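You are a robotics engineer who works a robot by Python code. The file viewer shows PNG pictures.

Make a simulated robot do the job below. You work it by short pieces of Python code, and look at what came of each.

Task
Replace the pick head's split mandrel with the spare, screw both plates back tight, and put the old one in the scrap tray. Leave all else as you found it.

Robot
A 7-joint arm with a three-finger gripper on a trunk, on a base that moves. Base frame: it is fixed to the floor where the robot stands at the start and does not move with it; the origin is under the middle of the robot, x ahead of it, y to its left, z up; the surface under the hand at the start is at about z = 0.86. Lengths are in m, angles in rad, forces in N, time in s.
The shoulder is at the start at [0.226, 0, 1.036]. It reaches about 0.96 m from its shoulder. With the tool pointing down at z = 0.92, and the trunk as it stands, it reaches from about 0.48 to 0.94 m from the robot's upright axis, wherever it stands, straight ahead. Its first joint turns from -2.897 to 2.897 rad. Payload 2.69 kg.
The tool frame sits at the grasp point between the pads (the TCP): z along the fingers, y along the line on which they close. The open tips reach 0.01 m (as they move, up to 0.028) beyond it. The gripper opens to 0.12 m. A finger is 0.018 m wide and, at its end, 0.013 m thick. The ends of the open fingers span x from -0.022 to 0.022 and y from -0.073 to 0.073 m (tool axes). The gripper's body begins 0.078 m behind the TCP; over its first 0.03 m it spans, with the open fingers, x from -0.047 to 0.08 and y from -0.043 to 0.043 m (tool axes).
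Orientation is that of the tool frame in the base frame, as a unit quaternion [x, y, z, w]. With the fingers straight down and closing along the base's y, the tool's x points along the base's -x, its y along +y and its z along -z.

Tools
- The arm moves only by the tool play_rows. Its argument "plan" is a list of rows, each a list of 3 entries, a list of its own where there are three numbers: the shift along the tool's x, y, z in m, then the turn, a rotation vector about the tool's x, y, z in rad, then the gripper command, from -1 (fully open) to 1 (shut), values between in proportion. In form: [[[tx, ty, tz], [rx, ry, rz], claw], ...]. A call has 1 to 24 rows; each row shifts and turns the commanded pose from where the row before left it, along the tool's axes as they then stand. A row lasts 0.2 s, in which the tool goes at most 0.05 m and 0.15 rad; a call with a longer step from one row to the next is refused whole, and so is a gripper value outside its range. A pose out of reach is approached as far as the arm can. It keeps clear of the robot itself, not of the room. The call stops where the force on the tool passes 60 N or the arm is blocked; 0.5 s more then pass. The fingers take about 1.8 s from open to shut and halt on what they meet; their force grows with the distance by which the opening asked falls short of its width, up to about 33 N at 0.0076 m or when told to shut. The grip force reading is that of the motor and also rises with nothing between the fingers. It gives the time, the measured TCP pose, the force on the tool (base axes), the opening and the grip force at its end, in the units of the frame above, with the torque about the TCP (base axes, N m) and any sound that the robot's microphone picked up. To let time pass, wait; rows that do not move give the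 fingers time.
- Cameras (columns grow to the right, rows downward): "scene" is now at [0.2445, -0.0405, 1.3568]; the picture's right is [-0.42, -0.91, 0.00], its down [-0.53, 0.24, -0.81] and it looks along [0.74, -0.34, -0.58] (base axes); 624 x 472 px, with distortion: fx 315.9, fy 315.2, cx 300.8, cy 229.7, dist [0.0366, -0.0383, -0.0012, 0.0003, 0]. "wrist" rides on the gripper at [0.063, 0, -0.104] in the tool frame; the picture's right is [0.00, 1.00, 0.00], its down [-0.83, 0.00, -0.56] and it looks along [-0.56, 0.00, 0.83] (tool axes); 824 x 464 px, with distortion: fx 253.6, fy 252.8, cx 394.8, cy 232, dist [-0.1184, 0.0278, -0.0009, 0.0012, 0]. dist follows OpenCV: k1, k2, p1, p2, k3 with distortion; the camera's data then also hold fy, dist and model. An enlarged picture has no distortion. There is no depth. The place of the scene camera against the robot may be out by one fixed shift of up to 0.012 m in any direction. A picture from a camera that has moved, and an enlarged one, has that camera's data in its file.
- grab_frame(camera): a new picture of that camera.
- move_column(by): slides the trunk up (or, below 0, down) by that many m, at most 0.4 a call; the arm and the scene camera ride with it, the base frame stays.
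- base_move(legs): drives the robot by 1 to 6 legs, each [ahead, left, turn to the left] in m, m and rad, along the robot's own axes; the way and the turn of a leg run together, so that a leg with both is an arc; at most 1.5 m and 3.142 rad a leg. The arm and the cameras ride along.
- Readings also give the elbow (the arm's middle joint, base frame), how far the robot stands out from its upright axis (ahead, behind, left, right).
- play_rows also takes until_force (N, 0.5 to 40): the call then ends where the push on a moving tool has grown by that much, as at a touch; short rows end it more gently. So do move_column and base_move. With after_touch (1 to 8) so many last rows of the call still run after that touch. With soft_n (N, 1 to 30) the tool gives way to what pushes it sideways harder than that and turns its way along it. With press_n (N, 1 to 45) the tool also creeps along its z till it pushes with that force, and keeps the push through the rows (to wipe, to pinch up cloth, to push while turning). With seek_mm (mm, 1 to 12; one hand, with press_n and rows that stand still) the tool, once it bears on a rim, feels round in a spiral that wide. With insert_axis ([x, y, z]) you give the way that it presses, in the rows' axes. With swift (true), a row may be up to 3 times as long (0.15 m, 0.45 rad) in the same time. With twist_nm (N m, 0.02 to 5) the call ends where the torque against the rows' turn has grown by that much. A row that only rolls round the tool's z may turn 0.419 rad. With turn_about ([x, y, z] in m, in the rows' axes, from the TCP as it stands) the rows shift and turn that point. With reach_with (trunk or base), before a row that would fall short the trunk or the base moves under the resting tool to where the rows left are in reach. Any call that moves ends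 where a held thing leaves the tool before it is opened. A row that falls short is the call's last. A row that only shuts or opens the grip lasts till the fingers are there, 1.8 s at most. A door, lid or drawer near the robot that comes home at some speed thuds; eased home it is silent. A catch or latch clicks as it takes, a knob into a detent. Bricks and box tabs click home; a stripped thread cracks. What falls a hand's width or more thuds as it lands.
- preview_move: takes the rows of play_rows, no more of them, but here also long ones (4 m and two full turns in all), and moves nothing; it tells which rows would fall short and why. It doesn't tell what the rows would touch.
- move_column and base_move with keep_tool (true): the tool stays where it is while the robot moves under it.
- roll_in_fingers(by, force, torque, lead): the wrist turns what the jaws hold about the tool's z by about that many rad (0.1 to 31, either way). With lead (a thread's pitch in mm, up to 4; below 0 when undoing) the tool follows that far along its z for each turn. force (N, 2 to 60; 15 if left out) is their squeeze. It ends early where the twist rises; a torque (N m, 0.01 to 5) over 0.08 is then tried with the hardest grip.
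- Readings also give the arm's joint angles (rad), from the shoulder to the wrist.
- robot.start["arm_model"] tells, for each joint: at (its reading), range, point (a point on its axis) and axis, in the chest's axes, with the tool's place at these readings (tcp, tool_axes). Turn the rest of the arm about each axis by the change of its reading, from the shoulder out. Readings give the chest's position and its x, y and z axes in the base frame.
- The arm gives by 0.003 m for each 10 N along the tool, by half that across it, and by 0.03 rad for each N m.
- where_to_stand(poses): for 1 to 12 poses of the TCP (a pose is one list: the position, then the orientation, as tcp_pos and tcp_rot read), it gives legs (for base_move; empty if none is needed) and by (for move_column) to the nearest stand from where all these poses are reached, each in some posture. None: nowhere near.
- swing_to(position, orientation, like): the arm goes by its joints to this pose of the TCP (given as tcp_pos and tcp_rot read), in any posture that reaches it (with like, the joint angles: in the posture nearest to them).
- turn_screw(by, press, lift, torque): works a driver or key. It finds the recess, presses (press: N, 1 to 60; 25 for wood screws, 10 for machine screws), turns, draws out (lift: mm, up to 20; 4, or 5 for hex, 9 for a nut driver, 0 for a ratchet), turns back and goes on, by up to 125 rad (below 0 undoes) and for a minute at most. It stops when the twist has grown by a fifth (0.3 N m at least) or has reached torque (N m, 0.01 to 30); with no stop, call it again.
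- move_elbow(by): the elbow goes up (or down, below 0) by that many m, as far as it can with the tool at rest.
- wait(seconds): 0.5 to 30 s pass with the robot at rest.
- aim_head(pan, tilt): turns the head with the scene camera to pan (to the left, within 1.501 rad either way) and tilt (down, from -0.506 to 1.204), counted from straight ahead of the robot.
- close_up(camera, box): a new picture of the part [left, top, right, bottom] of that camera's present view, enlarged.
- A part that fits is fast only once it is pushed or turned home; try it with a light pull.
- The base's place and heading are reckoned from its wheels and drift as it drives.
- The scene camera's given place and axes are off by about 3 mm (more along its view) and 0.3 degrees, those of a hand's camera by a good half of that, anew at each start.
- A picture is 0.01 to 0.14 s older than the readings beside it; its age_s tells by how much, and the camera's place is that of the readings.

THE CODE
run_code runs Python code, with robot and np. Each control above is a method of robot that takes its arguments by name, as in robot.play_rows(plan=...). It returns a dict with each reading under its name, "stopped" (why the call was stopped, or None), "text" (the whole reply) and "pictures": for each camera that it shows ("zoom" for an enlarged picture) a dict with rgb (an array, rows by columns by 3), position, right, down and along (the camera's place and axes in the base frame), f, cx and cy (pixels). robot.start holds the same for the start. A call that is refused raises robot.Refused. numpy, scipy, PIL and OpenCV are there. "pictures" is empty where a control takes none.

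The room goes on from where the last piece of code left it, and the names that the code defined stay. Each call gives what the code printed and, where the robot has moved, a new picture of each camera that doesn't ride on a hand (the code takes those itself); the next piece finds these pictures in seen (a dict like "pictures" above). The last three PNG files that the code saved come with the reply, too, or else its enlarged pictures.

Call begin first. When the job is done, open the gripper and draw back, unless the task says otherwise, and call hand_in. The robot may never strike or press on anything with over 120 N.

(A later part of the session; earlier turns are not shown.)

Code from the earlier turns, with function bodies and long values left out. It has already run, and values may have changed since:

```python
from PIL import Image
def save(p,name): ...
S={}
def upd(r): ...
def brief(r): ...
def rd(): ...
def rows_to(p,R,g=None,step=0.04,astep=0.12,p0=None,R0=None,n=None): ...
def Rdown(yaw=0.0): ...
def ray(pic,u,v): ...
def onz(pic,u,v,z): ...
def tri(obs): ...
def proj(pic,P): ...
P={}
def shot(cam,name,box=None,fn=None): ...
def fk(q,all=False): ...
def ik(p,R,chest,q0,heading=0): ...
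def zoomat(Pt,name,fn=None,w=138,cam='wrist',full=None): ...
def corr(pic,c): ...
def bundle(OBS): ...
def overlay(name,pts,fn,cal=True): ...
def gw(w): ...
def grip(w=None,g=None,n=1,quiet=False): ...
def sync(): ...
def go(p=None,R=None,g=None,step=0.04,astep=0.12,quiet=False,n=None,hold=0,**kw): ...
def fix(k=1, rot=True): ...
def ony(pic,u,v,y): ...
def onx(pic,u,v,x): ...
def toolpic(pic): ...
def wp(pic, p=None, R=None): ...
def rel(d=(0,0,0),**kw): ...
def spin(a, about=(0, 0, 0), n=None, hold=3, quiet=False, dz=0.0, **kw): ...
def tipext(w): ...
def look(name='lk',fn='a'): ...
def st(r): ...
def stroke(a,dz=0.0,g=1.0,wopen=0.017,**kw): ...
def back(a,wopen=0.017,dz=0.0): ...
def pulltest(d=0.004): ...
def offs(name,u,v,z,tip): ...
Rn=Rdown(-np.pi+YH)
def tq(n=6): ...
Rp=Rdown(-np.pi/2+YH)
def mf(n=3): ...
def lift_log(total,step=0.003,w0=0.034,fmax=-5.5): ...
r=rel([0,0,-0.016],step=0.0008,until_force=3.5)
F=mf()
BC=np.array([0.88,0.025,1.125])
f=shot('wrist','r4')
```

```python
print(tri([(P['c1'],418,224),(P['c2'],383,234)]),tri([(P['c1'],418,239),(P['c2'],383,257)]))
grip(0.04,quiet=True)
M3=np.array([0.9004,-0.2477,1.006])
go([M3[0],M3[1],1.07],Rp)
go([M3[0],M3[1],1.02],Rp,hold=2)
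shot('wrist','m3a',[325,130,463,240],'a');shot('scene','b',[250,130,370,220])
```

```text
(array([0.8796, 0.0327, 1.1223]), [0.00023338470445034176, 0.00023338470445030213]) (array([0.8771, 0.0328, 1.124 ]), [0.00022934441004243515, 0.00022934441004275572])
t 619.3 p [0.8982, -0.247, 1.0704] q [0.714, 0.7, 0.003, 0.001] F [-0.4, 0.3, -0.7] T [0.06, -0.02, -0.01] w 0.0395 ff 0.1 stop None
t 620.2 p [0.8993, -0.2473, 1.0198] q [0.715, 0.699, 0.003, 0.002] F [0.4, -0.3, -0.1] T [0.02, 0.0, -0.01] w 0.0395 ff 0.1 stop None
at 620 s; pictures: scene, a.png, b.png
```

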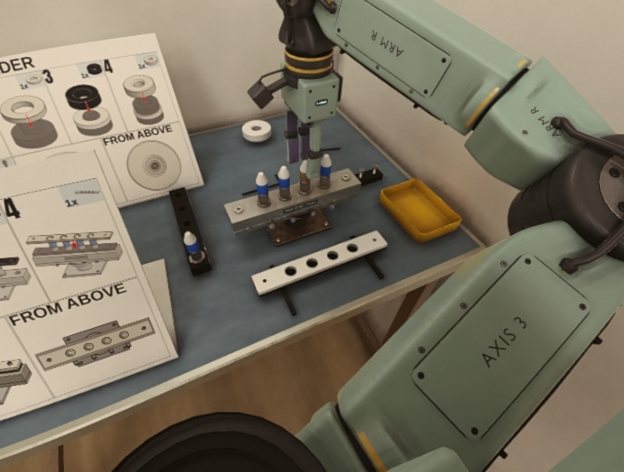

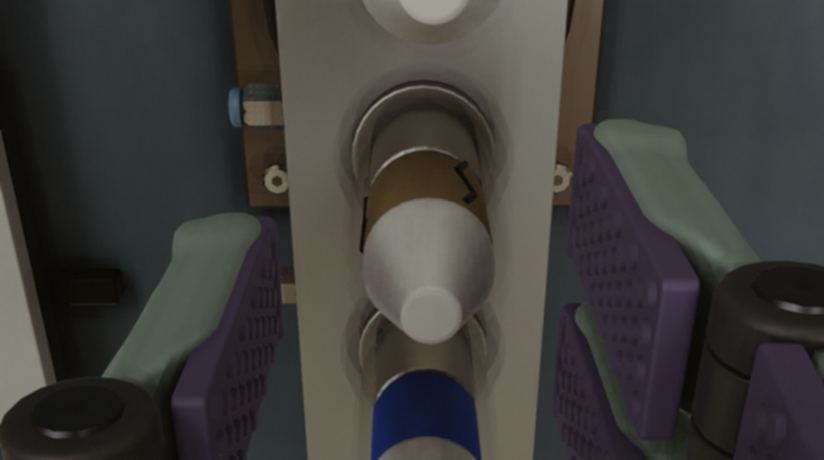

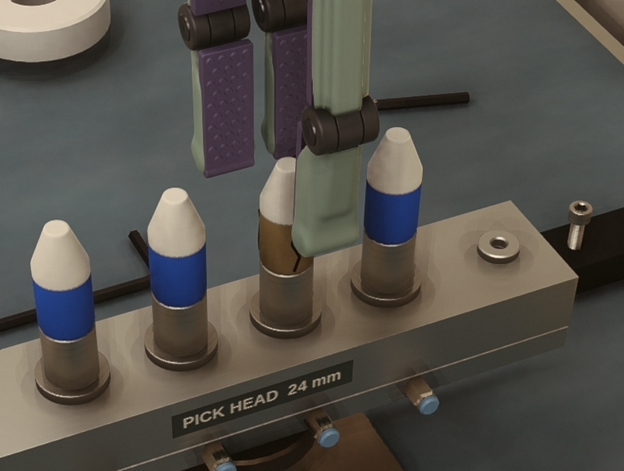

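```python
MG=np.array([0.0003,0.0004])
d=offs('m3a',431,315,1.006,MG)
print('flange',onz(toolpic(P['m3a']),424,150,S['p'][2]-0.944))
rel(d+[0,0,0.989-S['p'][2]],step=0.006,hold=2)
shot('wrist','m3b',[325,150,463,260],'a')
grip(0.024,n=1);grip(0.013,n=3);print(mf())
shot('wrist','m3c',[325,150,463,260],'b');shot('scene','c',[250,140,370,230])
```

```text
target in tool [0.0018 0.001  0.0138] move [0.0006 0.0015 0.    ] world [ 0.9004 -0.2455  1.006 ]
flange [0.0024 0.0005 0.0758]
t 621.9 p [0.9005, -0.2461, 0.9893] q [0.715, 0.699, 0.003, 0.002] F [-0.2, 0.1, -0.3] T [0.0, -0.01, -0.04] w 0.0395 ff 0.1 stop None
t 622.7 p [0.9004, -0.2462, 0.9893] q [0.715, 0.699, 0.003, 0.002] F [-0.3, 0.0, 0.2] T [0.01, -0.01, 0.02] w 0.0237 ff 0.0 stop None
t 623.9 p [0.9005, -0.2462, 0.9893] q [0.715, 0.699, 0.003, 0.002] F [0.2, 0.0, -0.1] T [0.01, -0.01, -0.03] w 0.0183 ff 19.0 stop None
[ 0.21 -0.08  0.33]
at 625 s; pictures: scene, a.png, b.png, c.png
```

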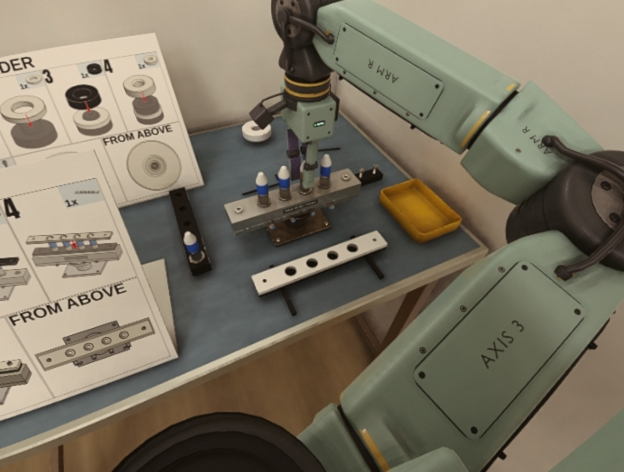

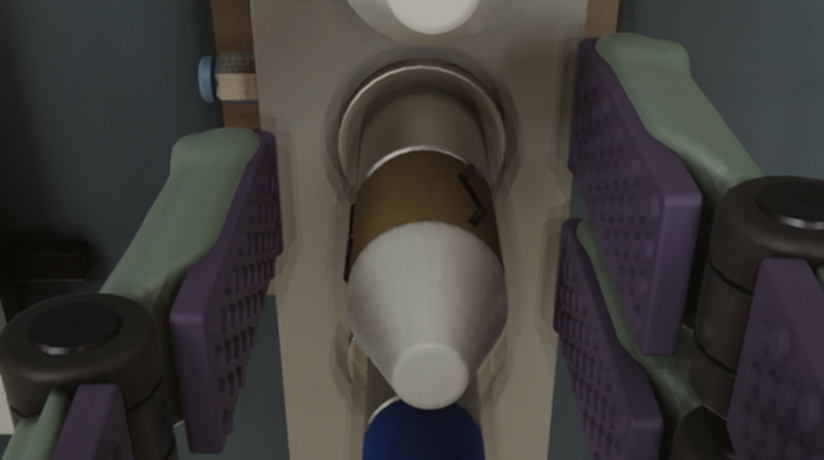

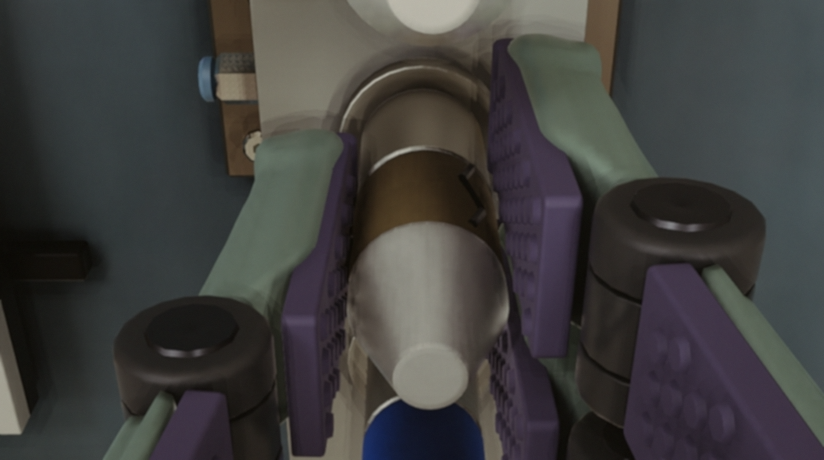

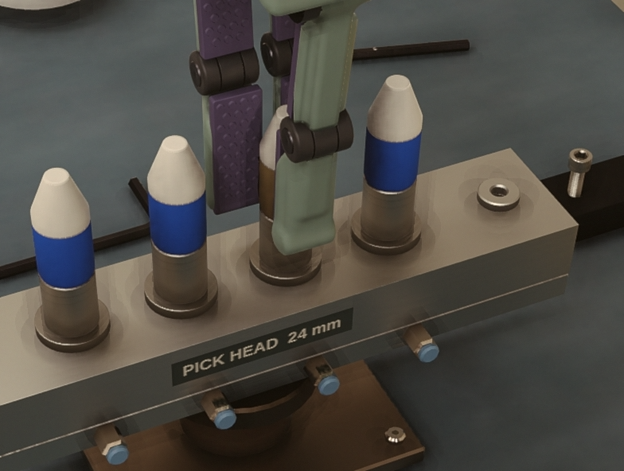

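```python
M3G=S['p'].copy()
grip(0.0105,n=2)
ok=lift_log(0.018,step=0.003,w0=0.016,fmax=-8)
shot('wrist','m3d',[325,150,463,260],'a');shot('scene','b',[250,140,370,230])
```

```text
t 625.2 p [0.9005, -0.2461, 0.9893] q [0.715, 0.699, 0.003, 0.002] F [0.7, 0.4, -0.5] T [-0.01, 0.02, -0.03] w 0.0183 ff 33.0 stop None
[ 0.9009 -0.246   0.9919] [ 0.03  0.09 -0.76] [-0.01, -0.02, 0.0] 0.0183 32.5 
[ 0.9002 -0.2472  0.9954] [ 0.03 -0.12 -0.77] [0.0, -0.02, 0.0] 0.0183 32.3 
[ 0.901  -0.2478  0.9995] [-0.01 -0.17 -0.83] [-0.02, 0.01, 0.0] 0.0183 33.0 
[ 0.9013 -0.246   1.0032] [-0.13  0.13 -0.71] [-0.03, 0.06, 0.02] 0.0183 32.9 
[ 0.9004 -0.2463  1.0066] [-0.05  0.16 -0.93] [-0.01, 0.01, 0.0] 0.0183 32.9 
[ 0.9    -0.2467  1.0101] [-0.12  0.18 -0.99] [-0.02, 0.0, 0.0] 0.0183 32.3
at 635 s; pictures: scene, a.png, b.png
```

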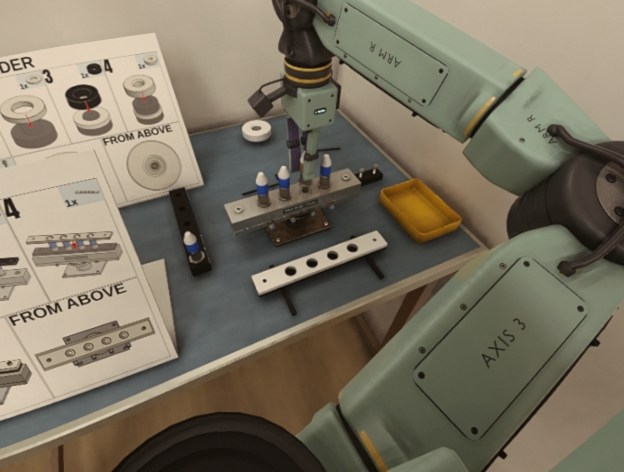

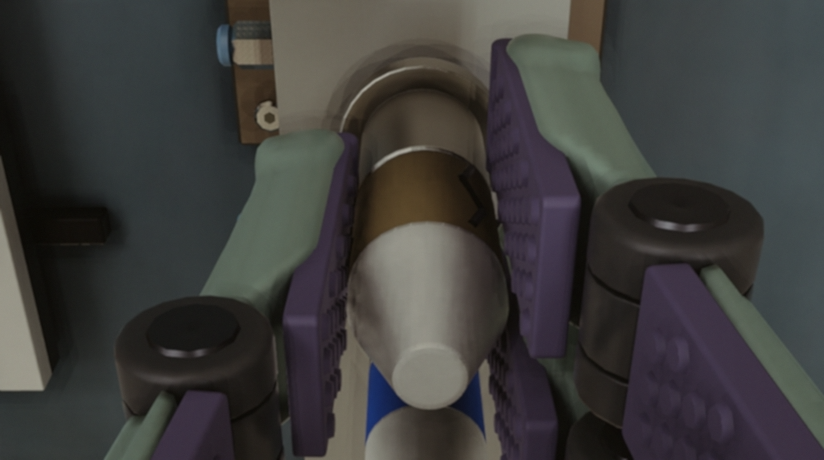

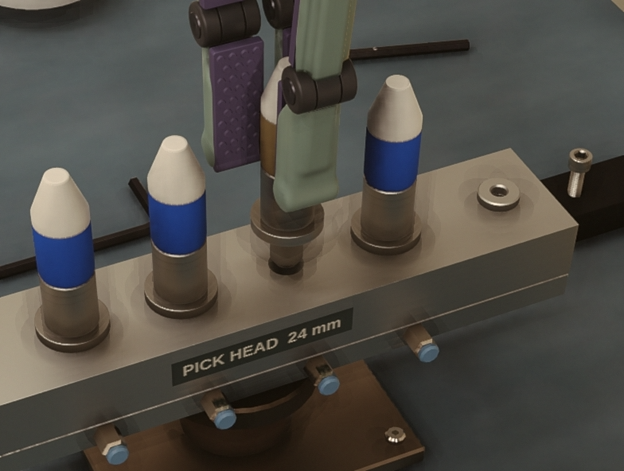

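```python
rel([0,0,0.03],step=0.01,hold=2)
shot('wrist','m3e',[325,100,463,210],'c');P['m3e']['tcp']=S['p'].copy()
go([0.9,-0.247,1.095],Rp,step=0.02)
go([0.97,-0.17,1.095],Rn,step=0.02)
go([0.9684,-0.0284,1.08],Rn,step=0.02)
go([0.9684,-0.0284,0.995],Rn,step=0.02,hold=2)
def bright(name,fn,gain=2.5):
    Image.fromarray(np.clip(255*(P[name]['rgb']/255.*gain)**0.8,0,255).astype(np.uint8)).save(fn+'.png')
shot('wrist','rk',[325,80,463,190],'a');bright('rk','a');shot('scene','b',[130,150,250,290])
```

```text
t 636.4 p [0.8996, -0.2465, 1.0384] q [0.715, 0.699, 0.003, 0.002] F [0.1, 0.2, -0.7] T [0.0, -0.02, 0.0] w 0.0183 ff 33.3 stop None
t 637.5 p [0.9005, -0.247, 1.0962] q [0.715, 0.699, 0.004, 0.001] F [0.8, 0.3, -1.0] T [0.01, 0.0, 0.0] w 0.0183 ff 32.6 stop None
t 640.8 p [0.9683, -0.1714, 1.0963] q [1.0, -0.008, -0.001, 0.001] F [-0.5, -0.1, -0.3] T [0.01, 0.03, -0.01] w 0.0183 ff 32.7 stop None
t 642.8 p [0.9649, -0.0291, 1.0819] q [1.0, -0.008, 0.001, -0.002] F [-0.3, -0.9, -1.1] T [0.0, 0.02, 0.0] w 0.0183 ff 32.5 stop None
t 644.5 p [0.9693, -0.0293, 0.995] q [1.0, -0.008, 0.001, -0.002] F [0.8, -0.1, 0.0] T [-0.02, -0.02, 0.03] w 0.0183 ff 33.2 stop None
at 645 s; pictures: scene, c.png, a.png, b.png
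```

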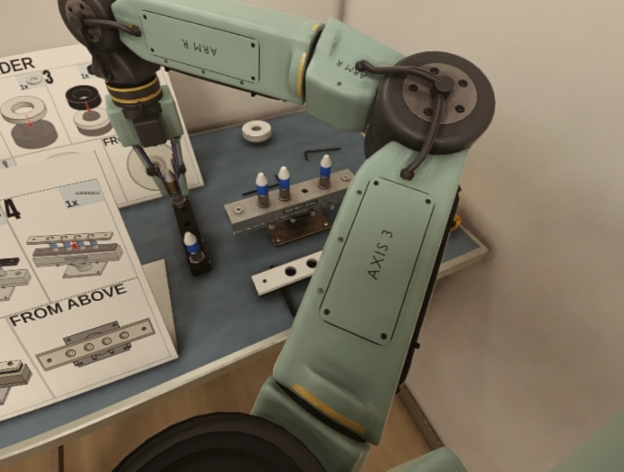

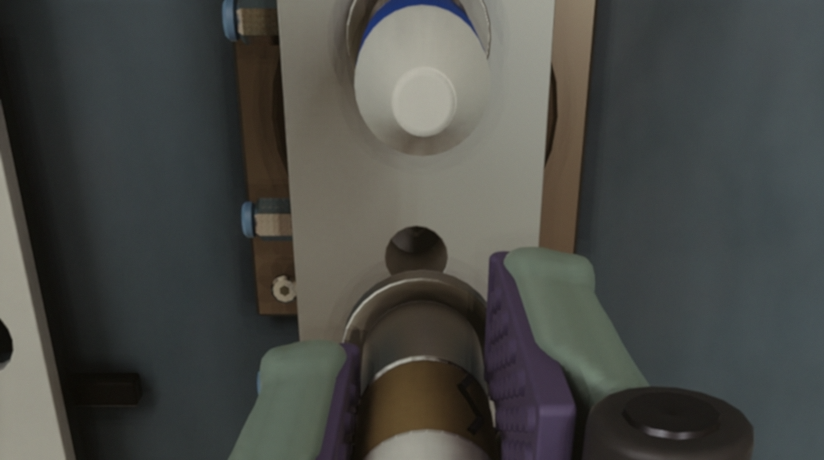

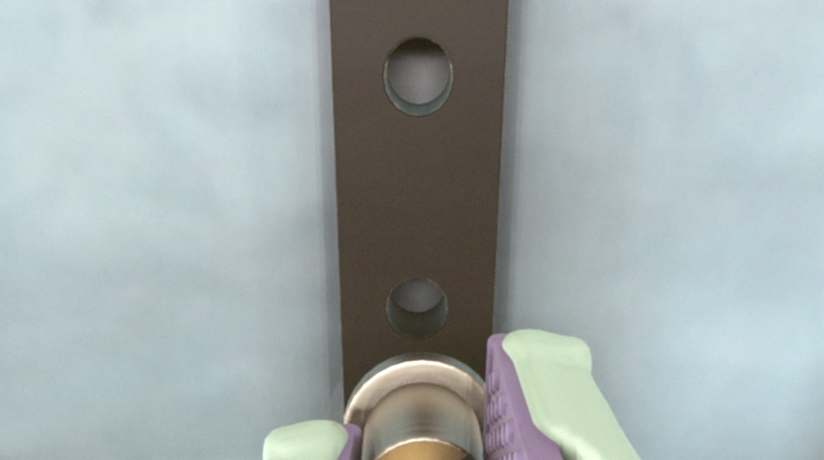

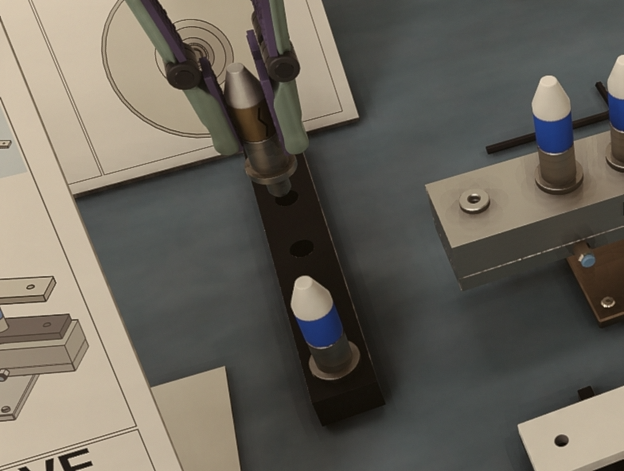

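```python
tp=toolpic(P['m3c'])
print('tip',onz(tp,430,375,-0.0167),'flange near',onz(tp,422,67,0.0453),'sleeve bottom near',onz(tp,424,150,0.023))
print('m3 hole in tool',onz(toolpic(P['m3e']),416,257,0.0984),P['m3e']['tcp'])
tp=toolpic(P['rk']);zt=S['p'][2]-0.8835
h3=onz(tp,417,308,zt);h4=onz(tp,419,76,zt);print(h3,h4,h4-h3);D34=h4-h3
print('dia',onz(tp,454,76,zt)-onz(tp,383,76,zt))
MT=np.array([0.0005,0.0002])
d=offs('rk',417,308,0.8835,MT)
rel(d+[0,0,0.953-S['p'][2]],step=0.006,hold=2)
shot('wrist','rk2',[325,80,463,190],'a');bright('rk2','a');shot('scene','b',[160,190,220,260]);P['b2']=P['b'];bright('b2','b',2)
```

```text
tip [ 0.001   0.0005 -0.0167] flange near [ 0.0123 -0.0001  0.0453] sleeve bottom near [0.0088 0.0001 0.023 ]
m3 hole in tool [-0.0012 -0.001   0.0984] [ 0.8996 -0.2465  1.0384]
[ 0.0014 -0.0008  0.1115] [ 0.0455 -0.0004  0.1115] [0.0441 0.0004 0.    ]
dia [0.     0.0136 0.    ]
target in tool [ 0.0014 -0.0008  0.1115] move [0.001 0.001 0.   ] world [ 0.971  -0.0281  0.8835]
t 646.7 p [0.9693, -0.0282, 0.9542] q [1.0, -0.008, 0.001, -0.002] F [-0.6, -0.4, -0.3] T [-0.02, 0.01, -0.01] w 0.0183 ff 32.9 stop None
at 647 s; pictures: scene, a.png, b.png
```

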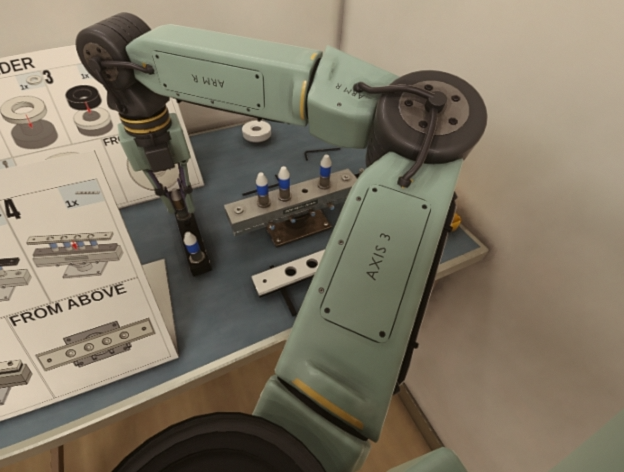

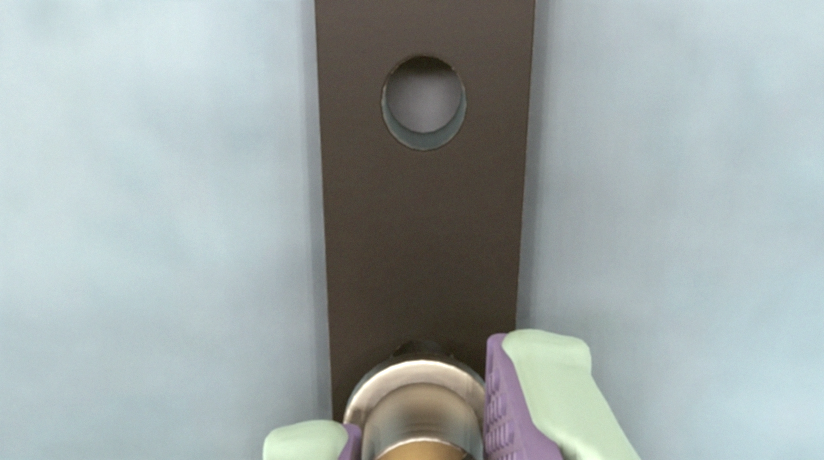

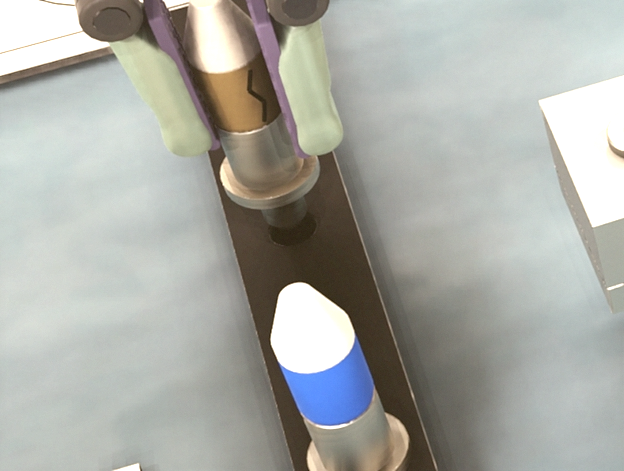

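```python
MT=np.array([-0.0005,0.0])
h=onz(toolpic(P['rk2']),423,102,S['p'][2]-0.8835)-D34;print(h)
d=S['R'].apply([h[0]-MT[0],h[1]-MT[1],0]);d[2]=0;print(d)
rel(d+[0,0,-0.002],hold=2)
shot('wrist','rk2',[325,80,463,190],'a');bright('rk2','a')
r=rel([0,0,-0.023],step=0.001,until_force=3);print(mf())
shot('scene','b2',[160,190,220,260]);bright('b2','b',2)
```

```text
[ 0.0012 -0.0003  0.0707]
[0.0017 0.0002 0.    ]
t 647.3 p [0.971, -0.0275, 0.953] q [1.0, -0.008, 0.001, -0.002] F [0.8, 0.2, -0.7] T [-0.04, 0.03, 0.01] w 0.0183 ff 32.3 stop None
t 652.6 p [0.9711, -0.0272, 0.932] q [1.0, -0.008, 0.001, -0.002] F [-0.2, -0.3, 0.0] T [-0.03, -0.02, -0.01] w 0.0183 ff 33.1 stop stopped in row 24: the force on the tool changed by as much as was asked; the commanded pose now lies on the row's line, as far along as the tool got
[0.74 0.07 0.38]
at 653 s; pictures: scene, a.png, b2.png, b.png
```

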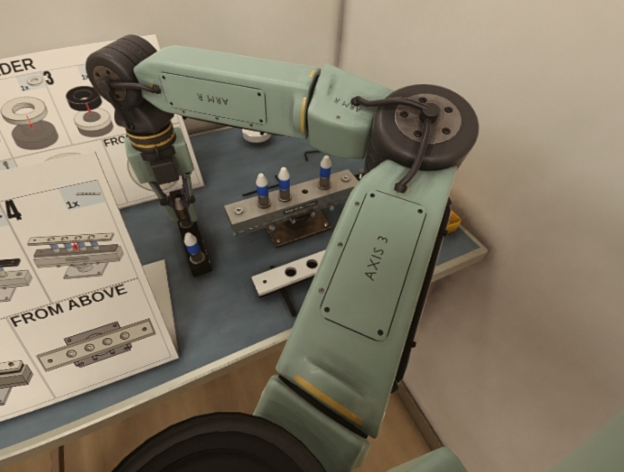

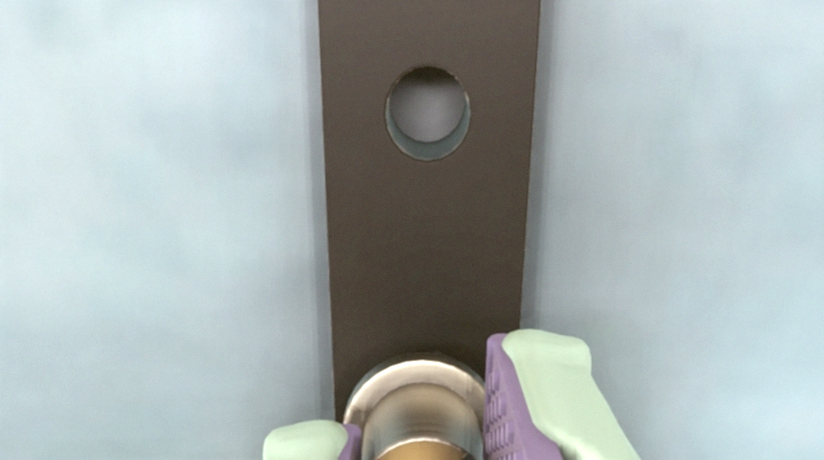

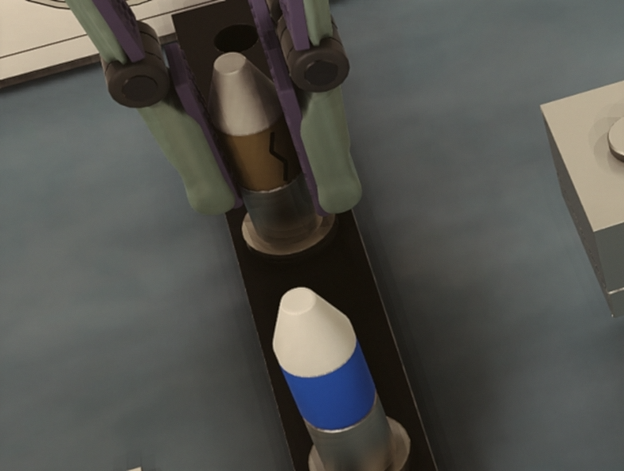

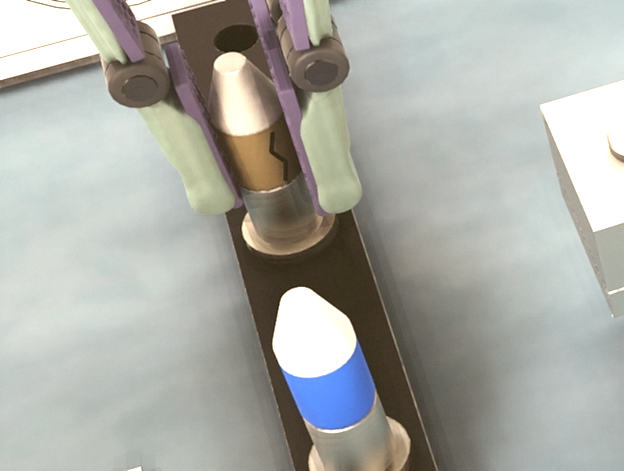

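```python
OLD=S['p'].copy()
grip(0.036,n=2)
rel([0,0,0.06],step=0.01)
shot('wrist','oldparked',[325,130,463,240],'c')
r=go([0.880,-0.0275,0.992],Rn,step=0.005,until_force=3,hold=2)
shot('wrist','sp',[325,130,463,240],'a');shot('scene','b',[20,0,280,290])
```

```text
t 654.3 p [0.9711, -0.0272, 0.932] q [1.0, -0.008, 0.001, -0.002] F [-0.2, -1.0, 0.1] T [-0.04, 0.0, -0.04] w 0.0367 ff 0.0 stop None
t 655.9 p [0.9705, -0.0276, 0.9897] q [1.0, -0.008, 0.001, -0.001] F [-0.6, 0.1, -0.3] T [0.0, 0.0, 0.01] w 0.0367 ff 0.1 stop None
t 660.3 p [0.8793, -0.0272, 0.9914] q [1.0, -0.012, 0.001, 0.001] F [0.0, -0.6, 0.5] T [0.03, 0.0, 0.02] w 0.0367 ff 0.1 stop None
at 660 s; pictures: scene, c.png, a.png, b.png
```

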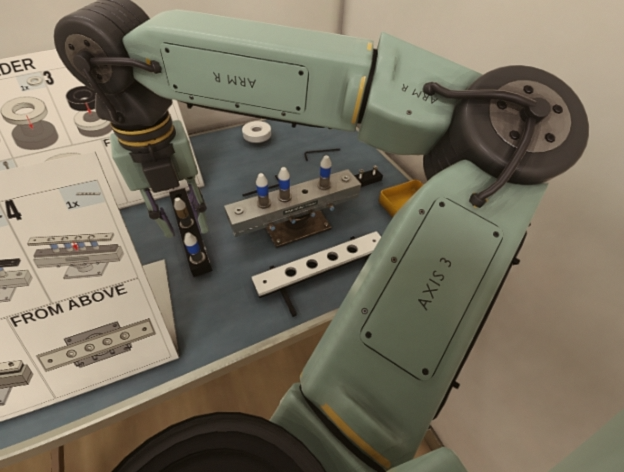

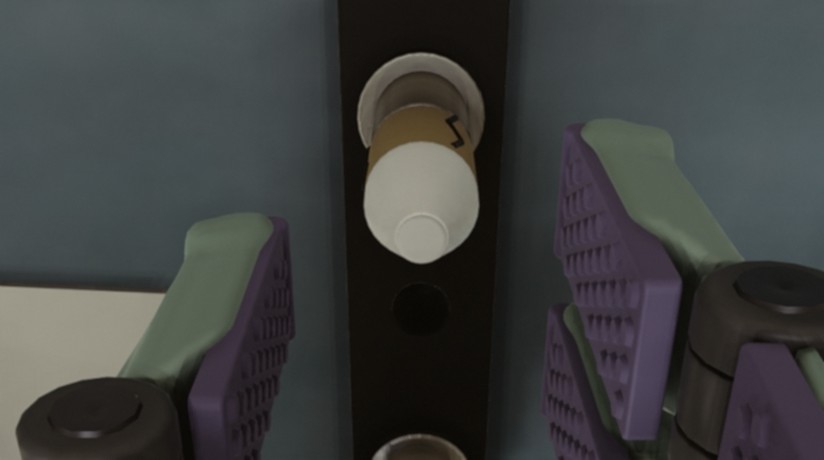

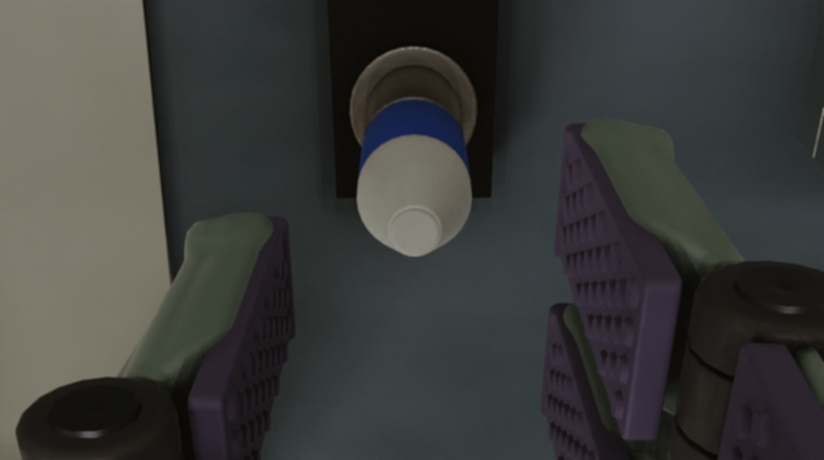

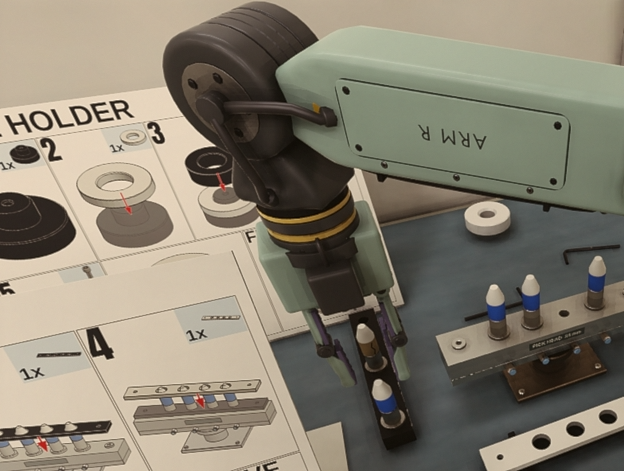

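```python
d=offs('sp',414,230,0.949,np.array([0.0005,0.0004]))
r=rel(d+[0,0,0.9345-S['p'][2]],step=0.003,until_force=2.5,hold=2)
shot('wrist','sp2',[325,150,463,260],'a');shot('scene','b',[40,40,280,290])
```

```text
target in tool [ 0.0013 -0.0013  0.0424] move [ 0.0009  0.0017 -0.    ] world [ 0.8807 -0.026   0.949 ]
t 664.8 p [0.88, -0.0263, 0.9339] q [1.0, -0.012, 0.001, 0.001] F [0.7, 0.7, 1.1] T [-0.01, 0.02, 0.01] w 0.0367 ff 0.1 stop None
at 665 s; pictures: scene, a.png, b.png
```

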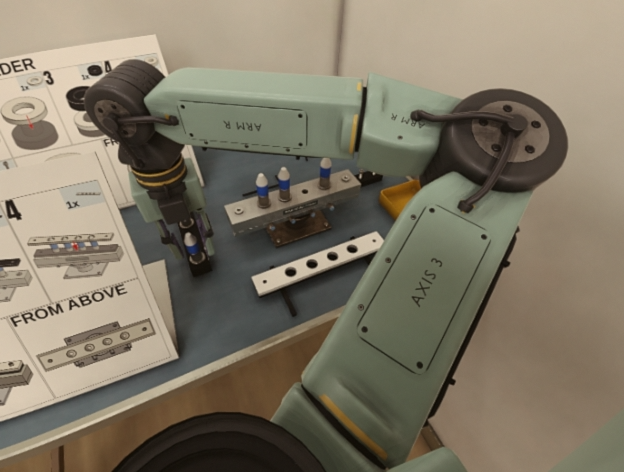

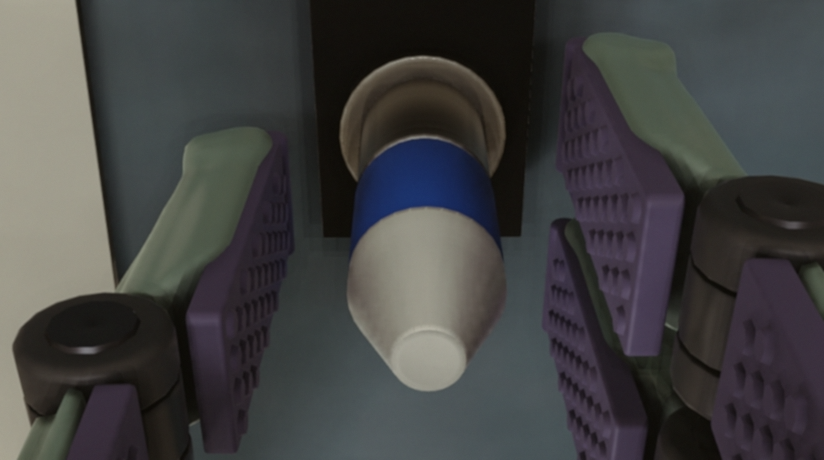

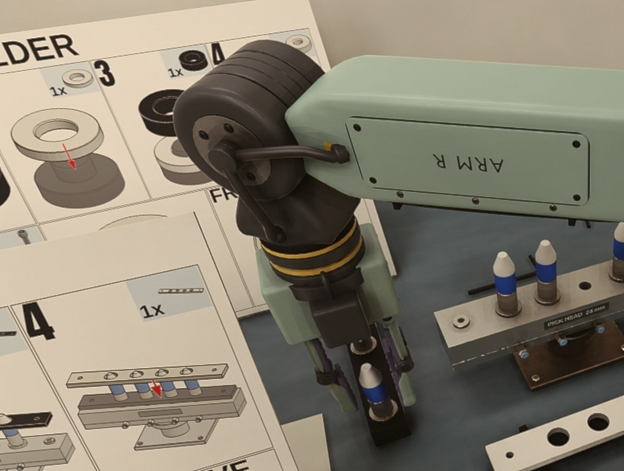

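```python
grip(0.024,n=1);grip(0.0105,n=3);print(mf())
SPG=S['p'].copy()
ok=lift_log(0.021,step=0.003,w0=0.016,fmax=-6)
shot('wrist','sp3',[325,150,463,260],'a');shot('scene','b',[160,200,230,280])
```

```text
t 665.4 p [0.88, -0.0263, 0.9339] q [1.0, -0.012, 0.001, 0.001] F [-0.3, 0.4, -0.1] T [-0.05, 0.01, 0.01] w 0.0242 ff 0.0 stop None
t 666.8 p [0.8801, -0.0263, 0.9339] q [1.0, -0.012, 0.001, 0.001] F [0.2, -0.7, 0.0] T [0.03, -0.01, 0.02] w 0.0183 ff 27.8 stop None
[0.02 0.36 0.11]
[ 0.8794 -0.0263  0.9383] [ 0.18 -0.22 -0.94] [0.0, -0.01, -0.02] 0.0183 27.3 
[ 0.8794 -0.0257  0.9411] [ 0.05 -0.05 -0.66] [0.0, -0.03, 0.0] 0.0183 28.0 
[ 0.8789 -0.0256  0.9418] [-0.26 -0.01 -0.9 ] [-0.01, 0.0, 0.0] 0.0179 27.3 
[ 0.8806 -0.0257  0.9469] [ 0.16  0.19 -1.07] [-0.05, 0.02, 0.02] 0.0179 27.8 
[ 0.8783 -0.0249  0.9499] [-0.2  -0.09 -0.81] [0.02, 0.03, -0.01] 0.0179 26.9 
[ 0.8795 -0.0273  0.9525] [ 0.2   0.33 -0.39] [0.01, -0.03, -0.02] 0.0179 27.6 
[ 0.879  -0.025   0.9565] [ 0.03 -0.17 -0.75] [0.0, -0.03, 0.05] 0.0179 27.8
at 680 s; pictures: scene, a.png, b.png
```

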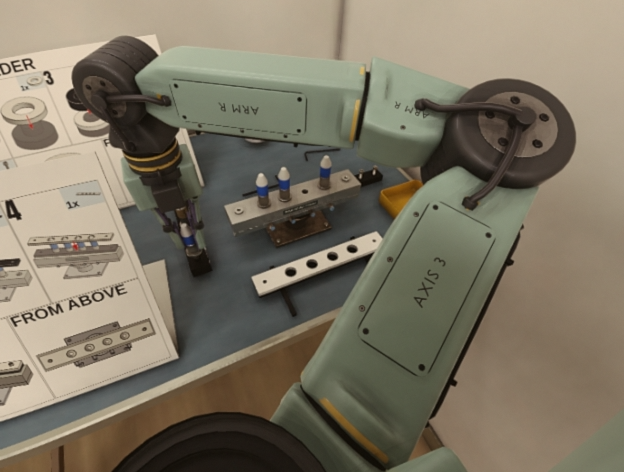

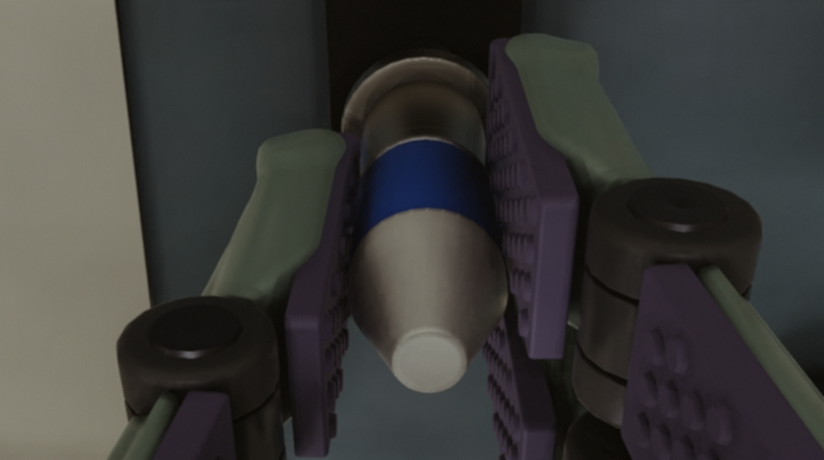

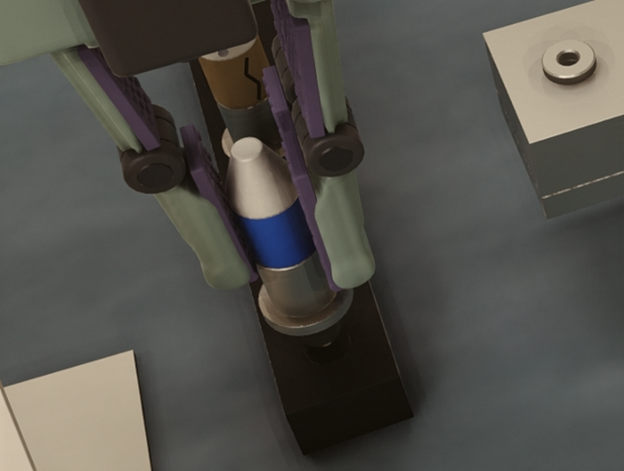

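```python
grip(0.009,n=1)
rel([0,-0.004,0.02],step=0.01)
go([0.88,-0.055,1.03],Rn,step=0.015)
go([0.88,-0.06,1.10],Rn,step=0.02)
go([0.89,-0.17,1.10],Rn,step=0.02)
go([0.9005,-0.2467,1.10],Rp,step=0.02)
go([0.9005,-0.2467,1.045],Rp,step=0.01,hold=2)
shot('wrist','in1',[325,100,463,210],'a');shot('scene','b',[250,130,370,230])
```

```text
t 680.3 p [0.879, -0.025, 0.9565] q [1.0, -0.012, 0.001, 0.001] F [0.8, 0.4, -0.8] T [-0.05, -0.03, 0.0] w 0.0179 ff 27.8 stop None
t 681.3 p [0.8782, -0.0297, 0.9764] q [1.0, -0.011, 0.001, 0.001] F [0.6, -0.1, -1.2] T [0.0, 0.0, -0.04] w 0.0179 ff 28.1 stop None
t 682.5 p [0.8783, -0.0545, 1.0309] q [1.0, -0.011, 0.001, 0.001] F [-0.5, 0.1, -0.2] T [0.01, 0.02, -0.01] w 0.0179 ff 27.3 stop None
t 683.8 p [0.8781, -0.061, 1.0983] q [1.0, -0.012, 0.001, 0.001] F [0.2, -0.4, -1.2] T [0.04, -0.01, 0.01] w 0.0179 ff 27.3 stop None
t 685.5 p [0.8868, -0.1704, 1.1025] q [1.0, -0.012, 0.001, 0.001] F [-0.1, 0.4, -1.0] T [-0.02, -0.04, 0.03] w 0.0179 ff 27.4 stop None
t 688.8 p [0.8984, -0.2469, 1.1002] q [0.717, 0.697, -0.001, -0.001] F [-0.3, 0.2, -0.5] T [-0.01, 0.03, -0.03] w 0.0179 ff 26.7 stop None
t 690.8 p [0.8967, -0.2453, 1.048] q [0.717, 0.697, -0.001, -0.001] F [-0.3, -0.6, -0.3] T [0.01, -0.02, -0.01] w 0.0179 ff 26.6 stop None
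at 691 s; pictures: scene, a.png, b.png
```

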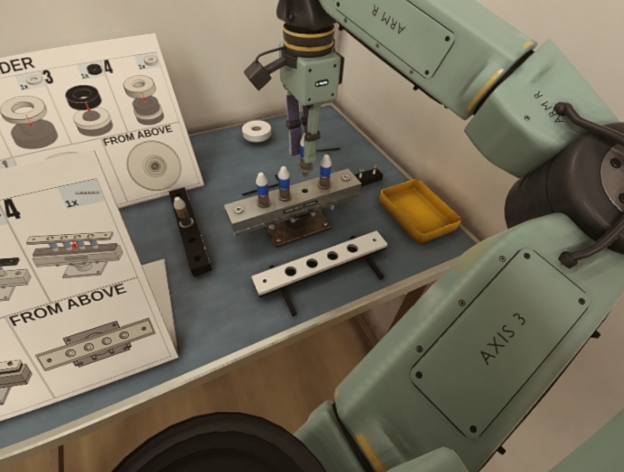

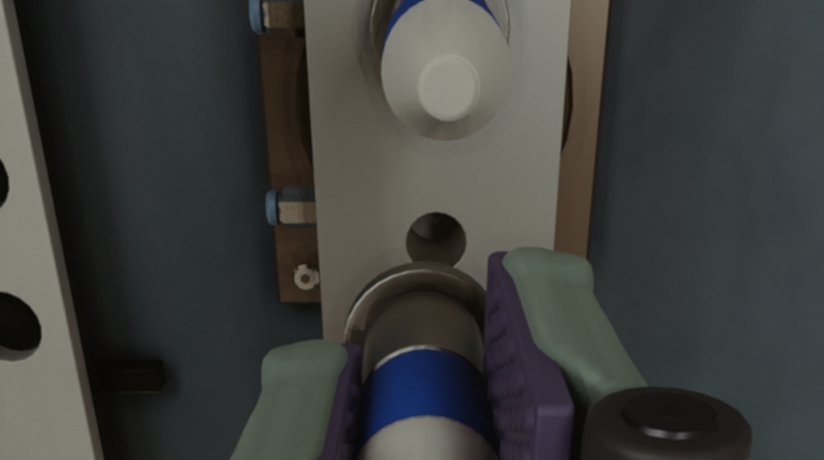

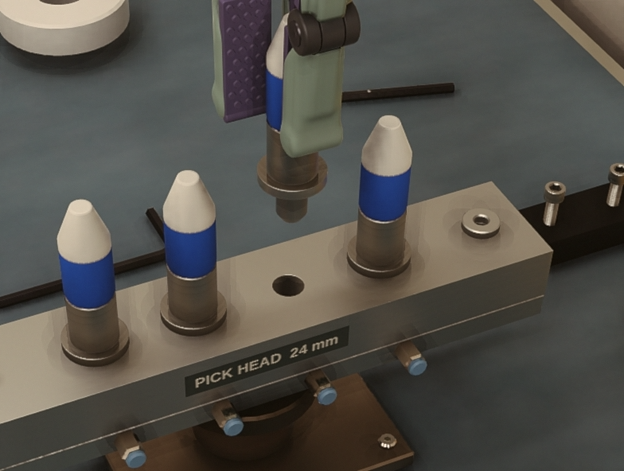

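```python
tp=toolpic(P['in1'])
h=onz(tp,436,241,S['p'][2]-0.940);m2=onz(tp,449,87,S['p'][2]-1.006);print(h,m2,m2-h,'dia',onz(tp,466,241,h[2])-onz(tp,406,241,h[2]))
D23=m2-h
print('flange near',onz(toolpic(P['sp3']),422,59,0.047))
MT=np.array([-0.0004,0.0])
d=offs('in1',436,241,0.940,MT)
rel(d+[0,0,1.011-S['p'][2]],step=0.005,hold=2)
shot('wrist','in2',[325,100,463,210],'a');shot('scene','b',[280,160,340,205])
```

```text
[-0.0009  0.0032  0.108 ] [0.0396 0.0034 0.042 ] [ 0.0405  0.0002 -0.066 ] dia [ 0.      0.0126 -0.    ]
flange near [ 0.0129 -0.0001  0.047 ]
target in tool [-0.0009  0.0032  0.108 ] move [ 0.0032 -0.0006 -0.    ] world [ 0.8996 -0.2463  0.94  ]
t 692.9 p [0.8999, -0.2473, 1.0097] q [0.717, 0.697, -0.001, -0.001] F [0.1, 0.4, -1.0] T [0.0, 0.03, -0.01] w 0.0179 ff 27.0 stop None
at 693 s; pictures: scene, a.png, b.png
```

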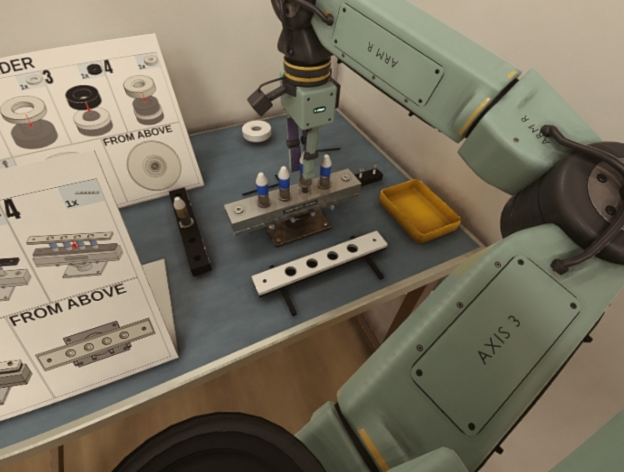

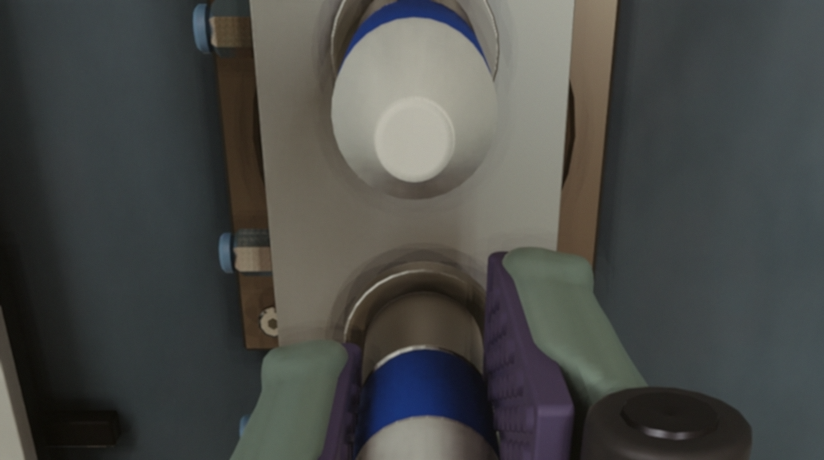

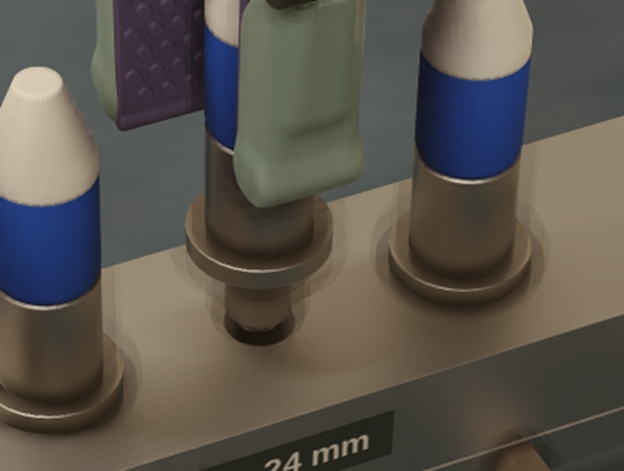

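```python
h=onz(toolpic(P['in2']),414,139,S['p'][2]-1.006)-D23;print(h)
d=S['R'].apply([h[0]-MT[0],h[1]-MT[1],0]);d[2]=0;print(d)
rel(d,hold=2)
r=rel([0,0,-0.023],step=0.001,until_force=3.5);print(mf())
shot('wrist','in3',[325,100,463,210],'a');shot('scene','b',[280,160,340,205])
```

```text
[ 0.0005 -0.0014  0.0697]
[-0.0014  0.0009  0.    ]
t 693.6 p [0.8995, -0.2457, 1.0088] q [0.717, 0.697, -0.001, -0.001] F [0.0, -1.1, -0.8] T [-0.01, -0.03, -0.01] w 0.0179 ff 27.8 stop None
t 698.2 p [0.9, -0.2461, 0.9926] q [0.717, 0.697, -0.001, -0.001] F [-0.4, -0.3, 0.3] T [-0.01, -0.03, 0.01] w 0.0179 ff 26.9 stop stopped in row 21: the force on the tool changed by as much as was asked; the commanded pose now lies on the row's line, as far along as the tool got
[ 0.15 -0.03  0.51]
at 699 s; pictures: scene, a.png, b.png
```

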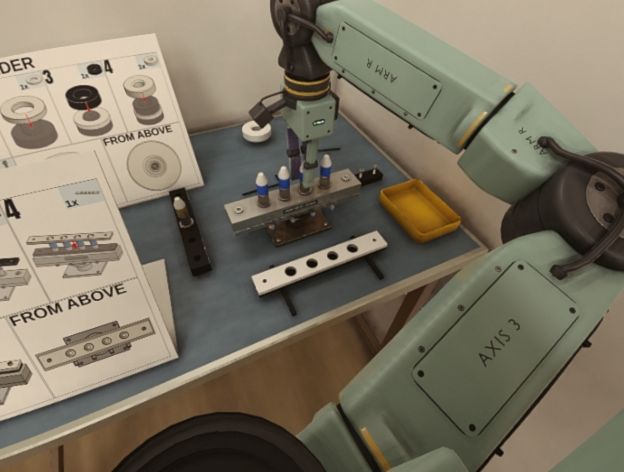

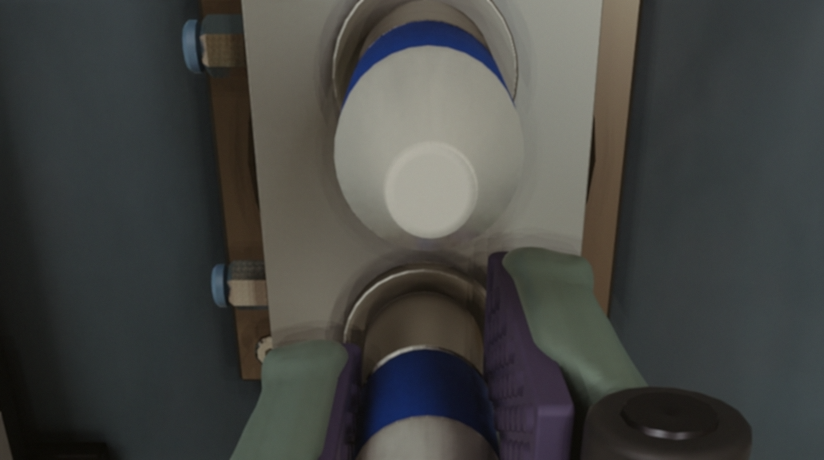

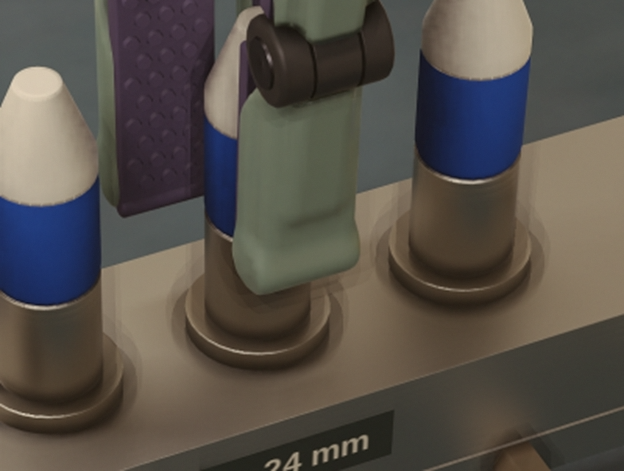

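```python
for i in range(4):
    r=rel([0,0,-0.001],hold=2,quiet=True);print(st(r))
rel([0,0,0.003],hold=1)
grip(0.04,n=2)
rel([0,0,0.09],step=0.01)
go([0.83,-0.2265,1.08],Rp)
shot('scene','a',[235,150,355,240])
go([0.99,-0.2265,1.06],Rn,hold=1)
f=shot('wrist','w10');zoomat([0.9,-0.2275,0.97],'mall','b',full=f,w=220)
```

```text
z 0.9918 F [0.9, -1.3, 2.8] Tz 0.01 w 0.0179
z 0.9918 F [0.3, 0.1, 3.7] Tz 0.01 w 0.0179
z 0.9918 F [0.6, -0.6, 6.7] Tz -0.01 w 0.0179
z 0.9918 F [0.3, -0.2, 6.7] Tz 0.02 w 0.0179
t 702.2 p [0.8987, -0.2472, 0.9918] q [0.717, 0.697, -0.001, 0.002] F [1.8, -2.0, 3.2] T [-0.16, -0.11, -0.02] w 0.0179 ff 27.1 stop None
t 703.6 p [0.8987, -0.2472, 0.9919] q [0.717, 0.697, -0.001, 0.003] F [-1.2, 0.4, 1.0] T [-0.03, -0.01, 0.02] w 0.04 ff 0.0 stop None
t 706.1 p [0.8991, -0.2461, 1.0811] q [0.714, 0.7, 0.0, 0.002] F [0.1, -0.4, 0.5] T [0.03, 0.0, -0.01] w 0.04 ff 0.0 stop None
t 706.9 p [0.8297, -0.2274, 1.0802] q [0.71, 0.704, -0.001, 0.005] F [-0.4, 0.4, 0.0] T [0.01, 0.03, -0.01] w 0.04 ff 0.1 stop None
t 710.2 p [0.9887, -0.2262, 1.0601] q [1.0, -0.009, 0.001, 0.003] F [0.3, -0.8, 0.0] T [-0.01, 0.04, 0.01] w 0.04 ff 0.0 stop None
at 710 s; pictures: scene, a.png, w10.png, b.png
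```

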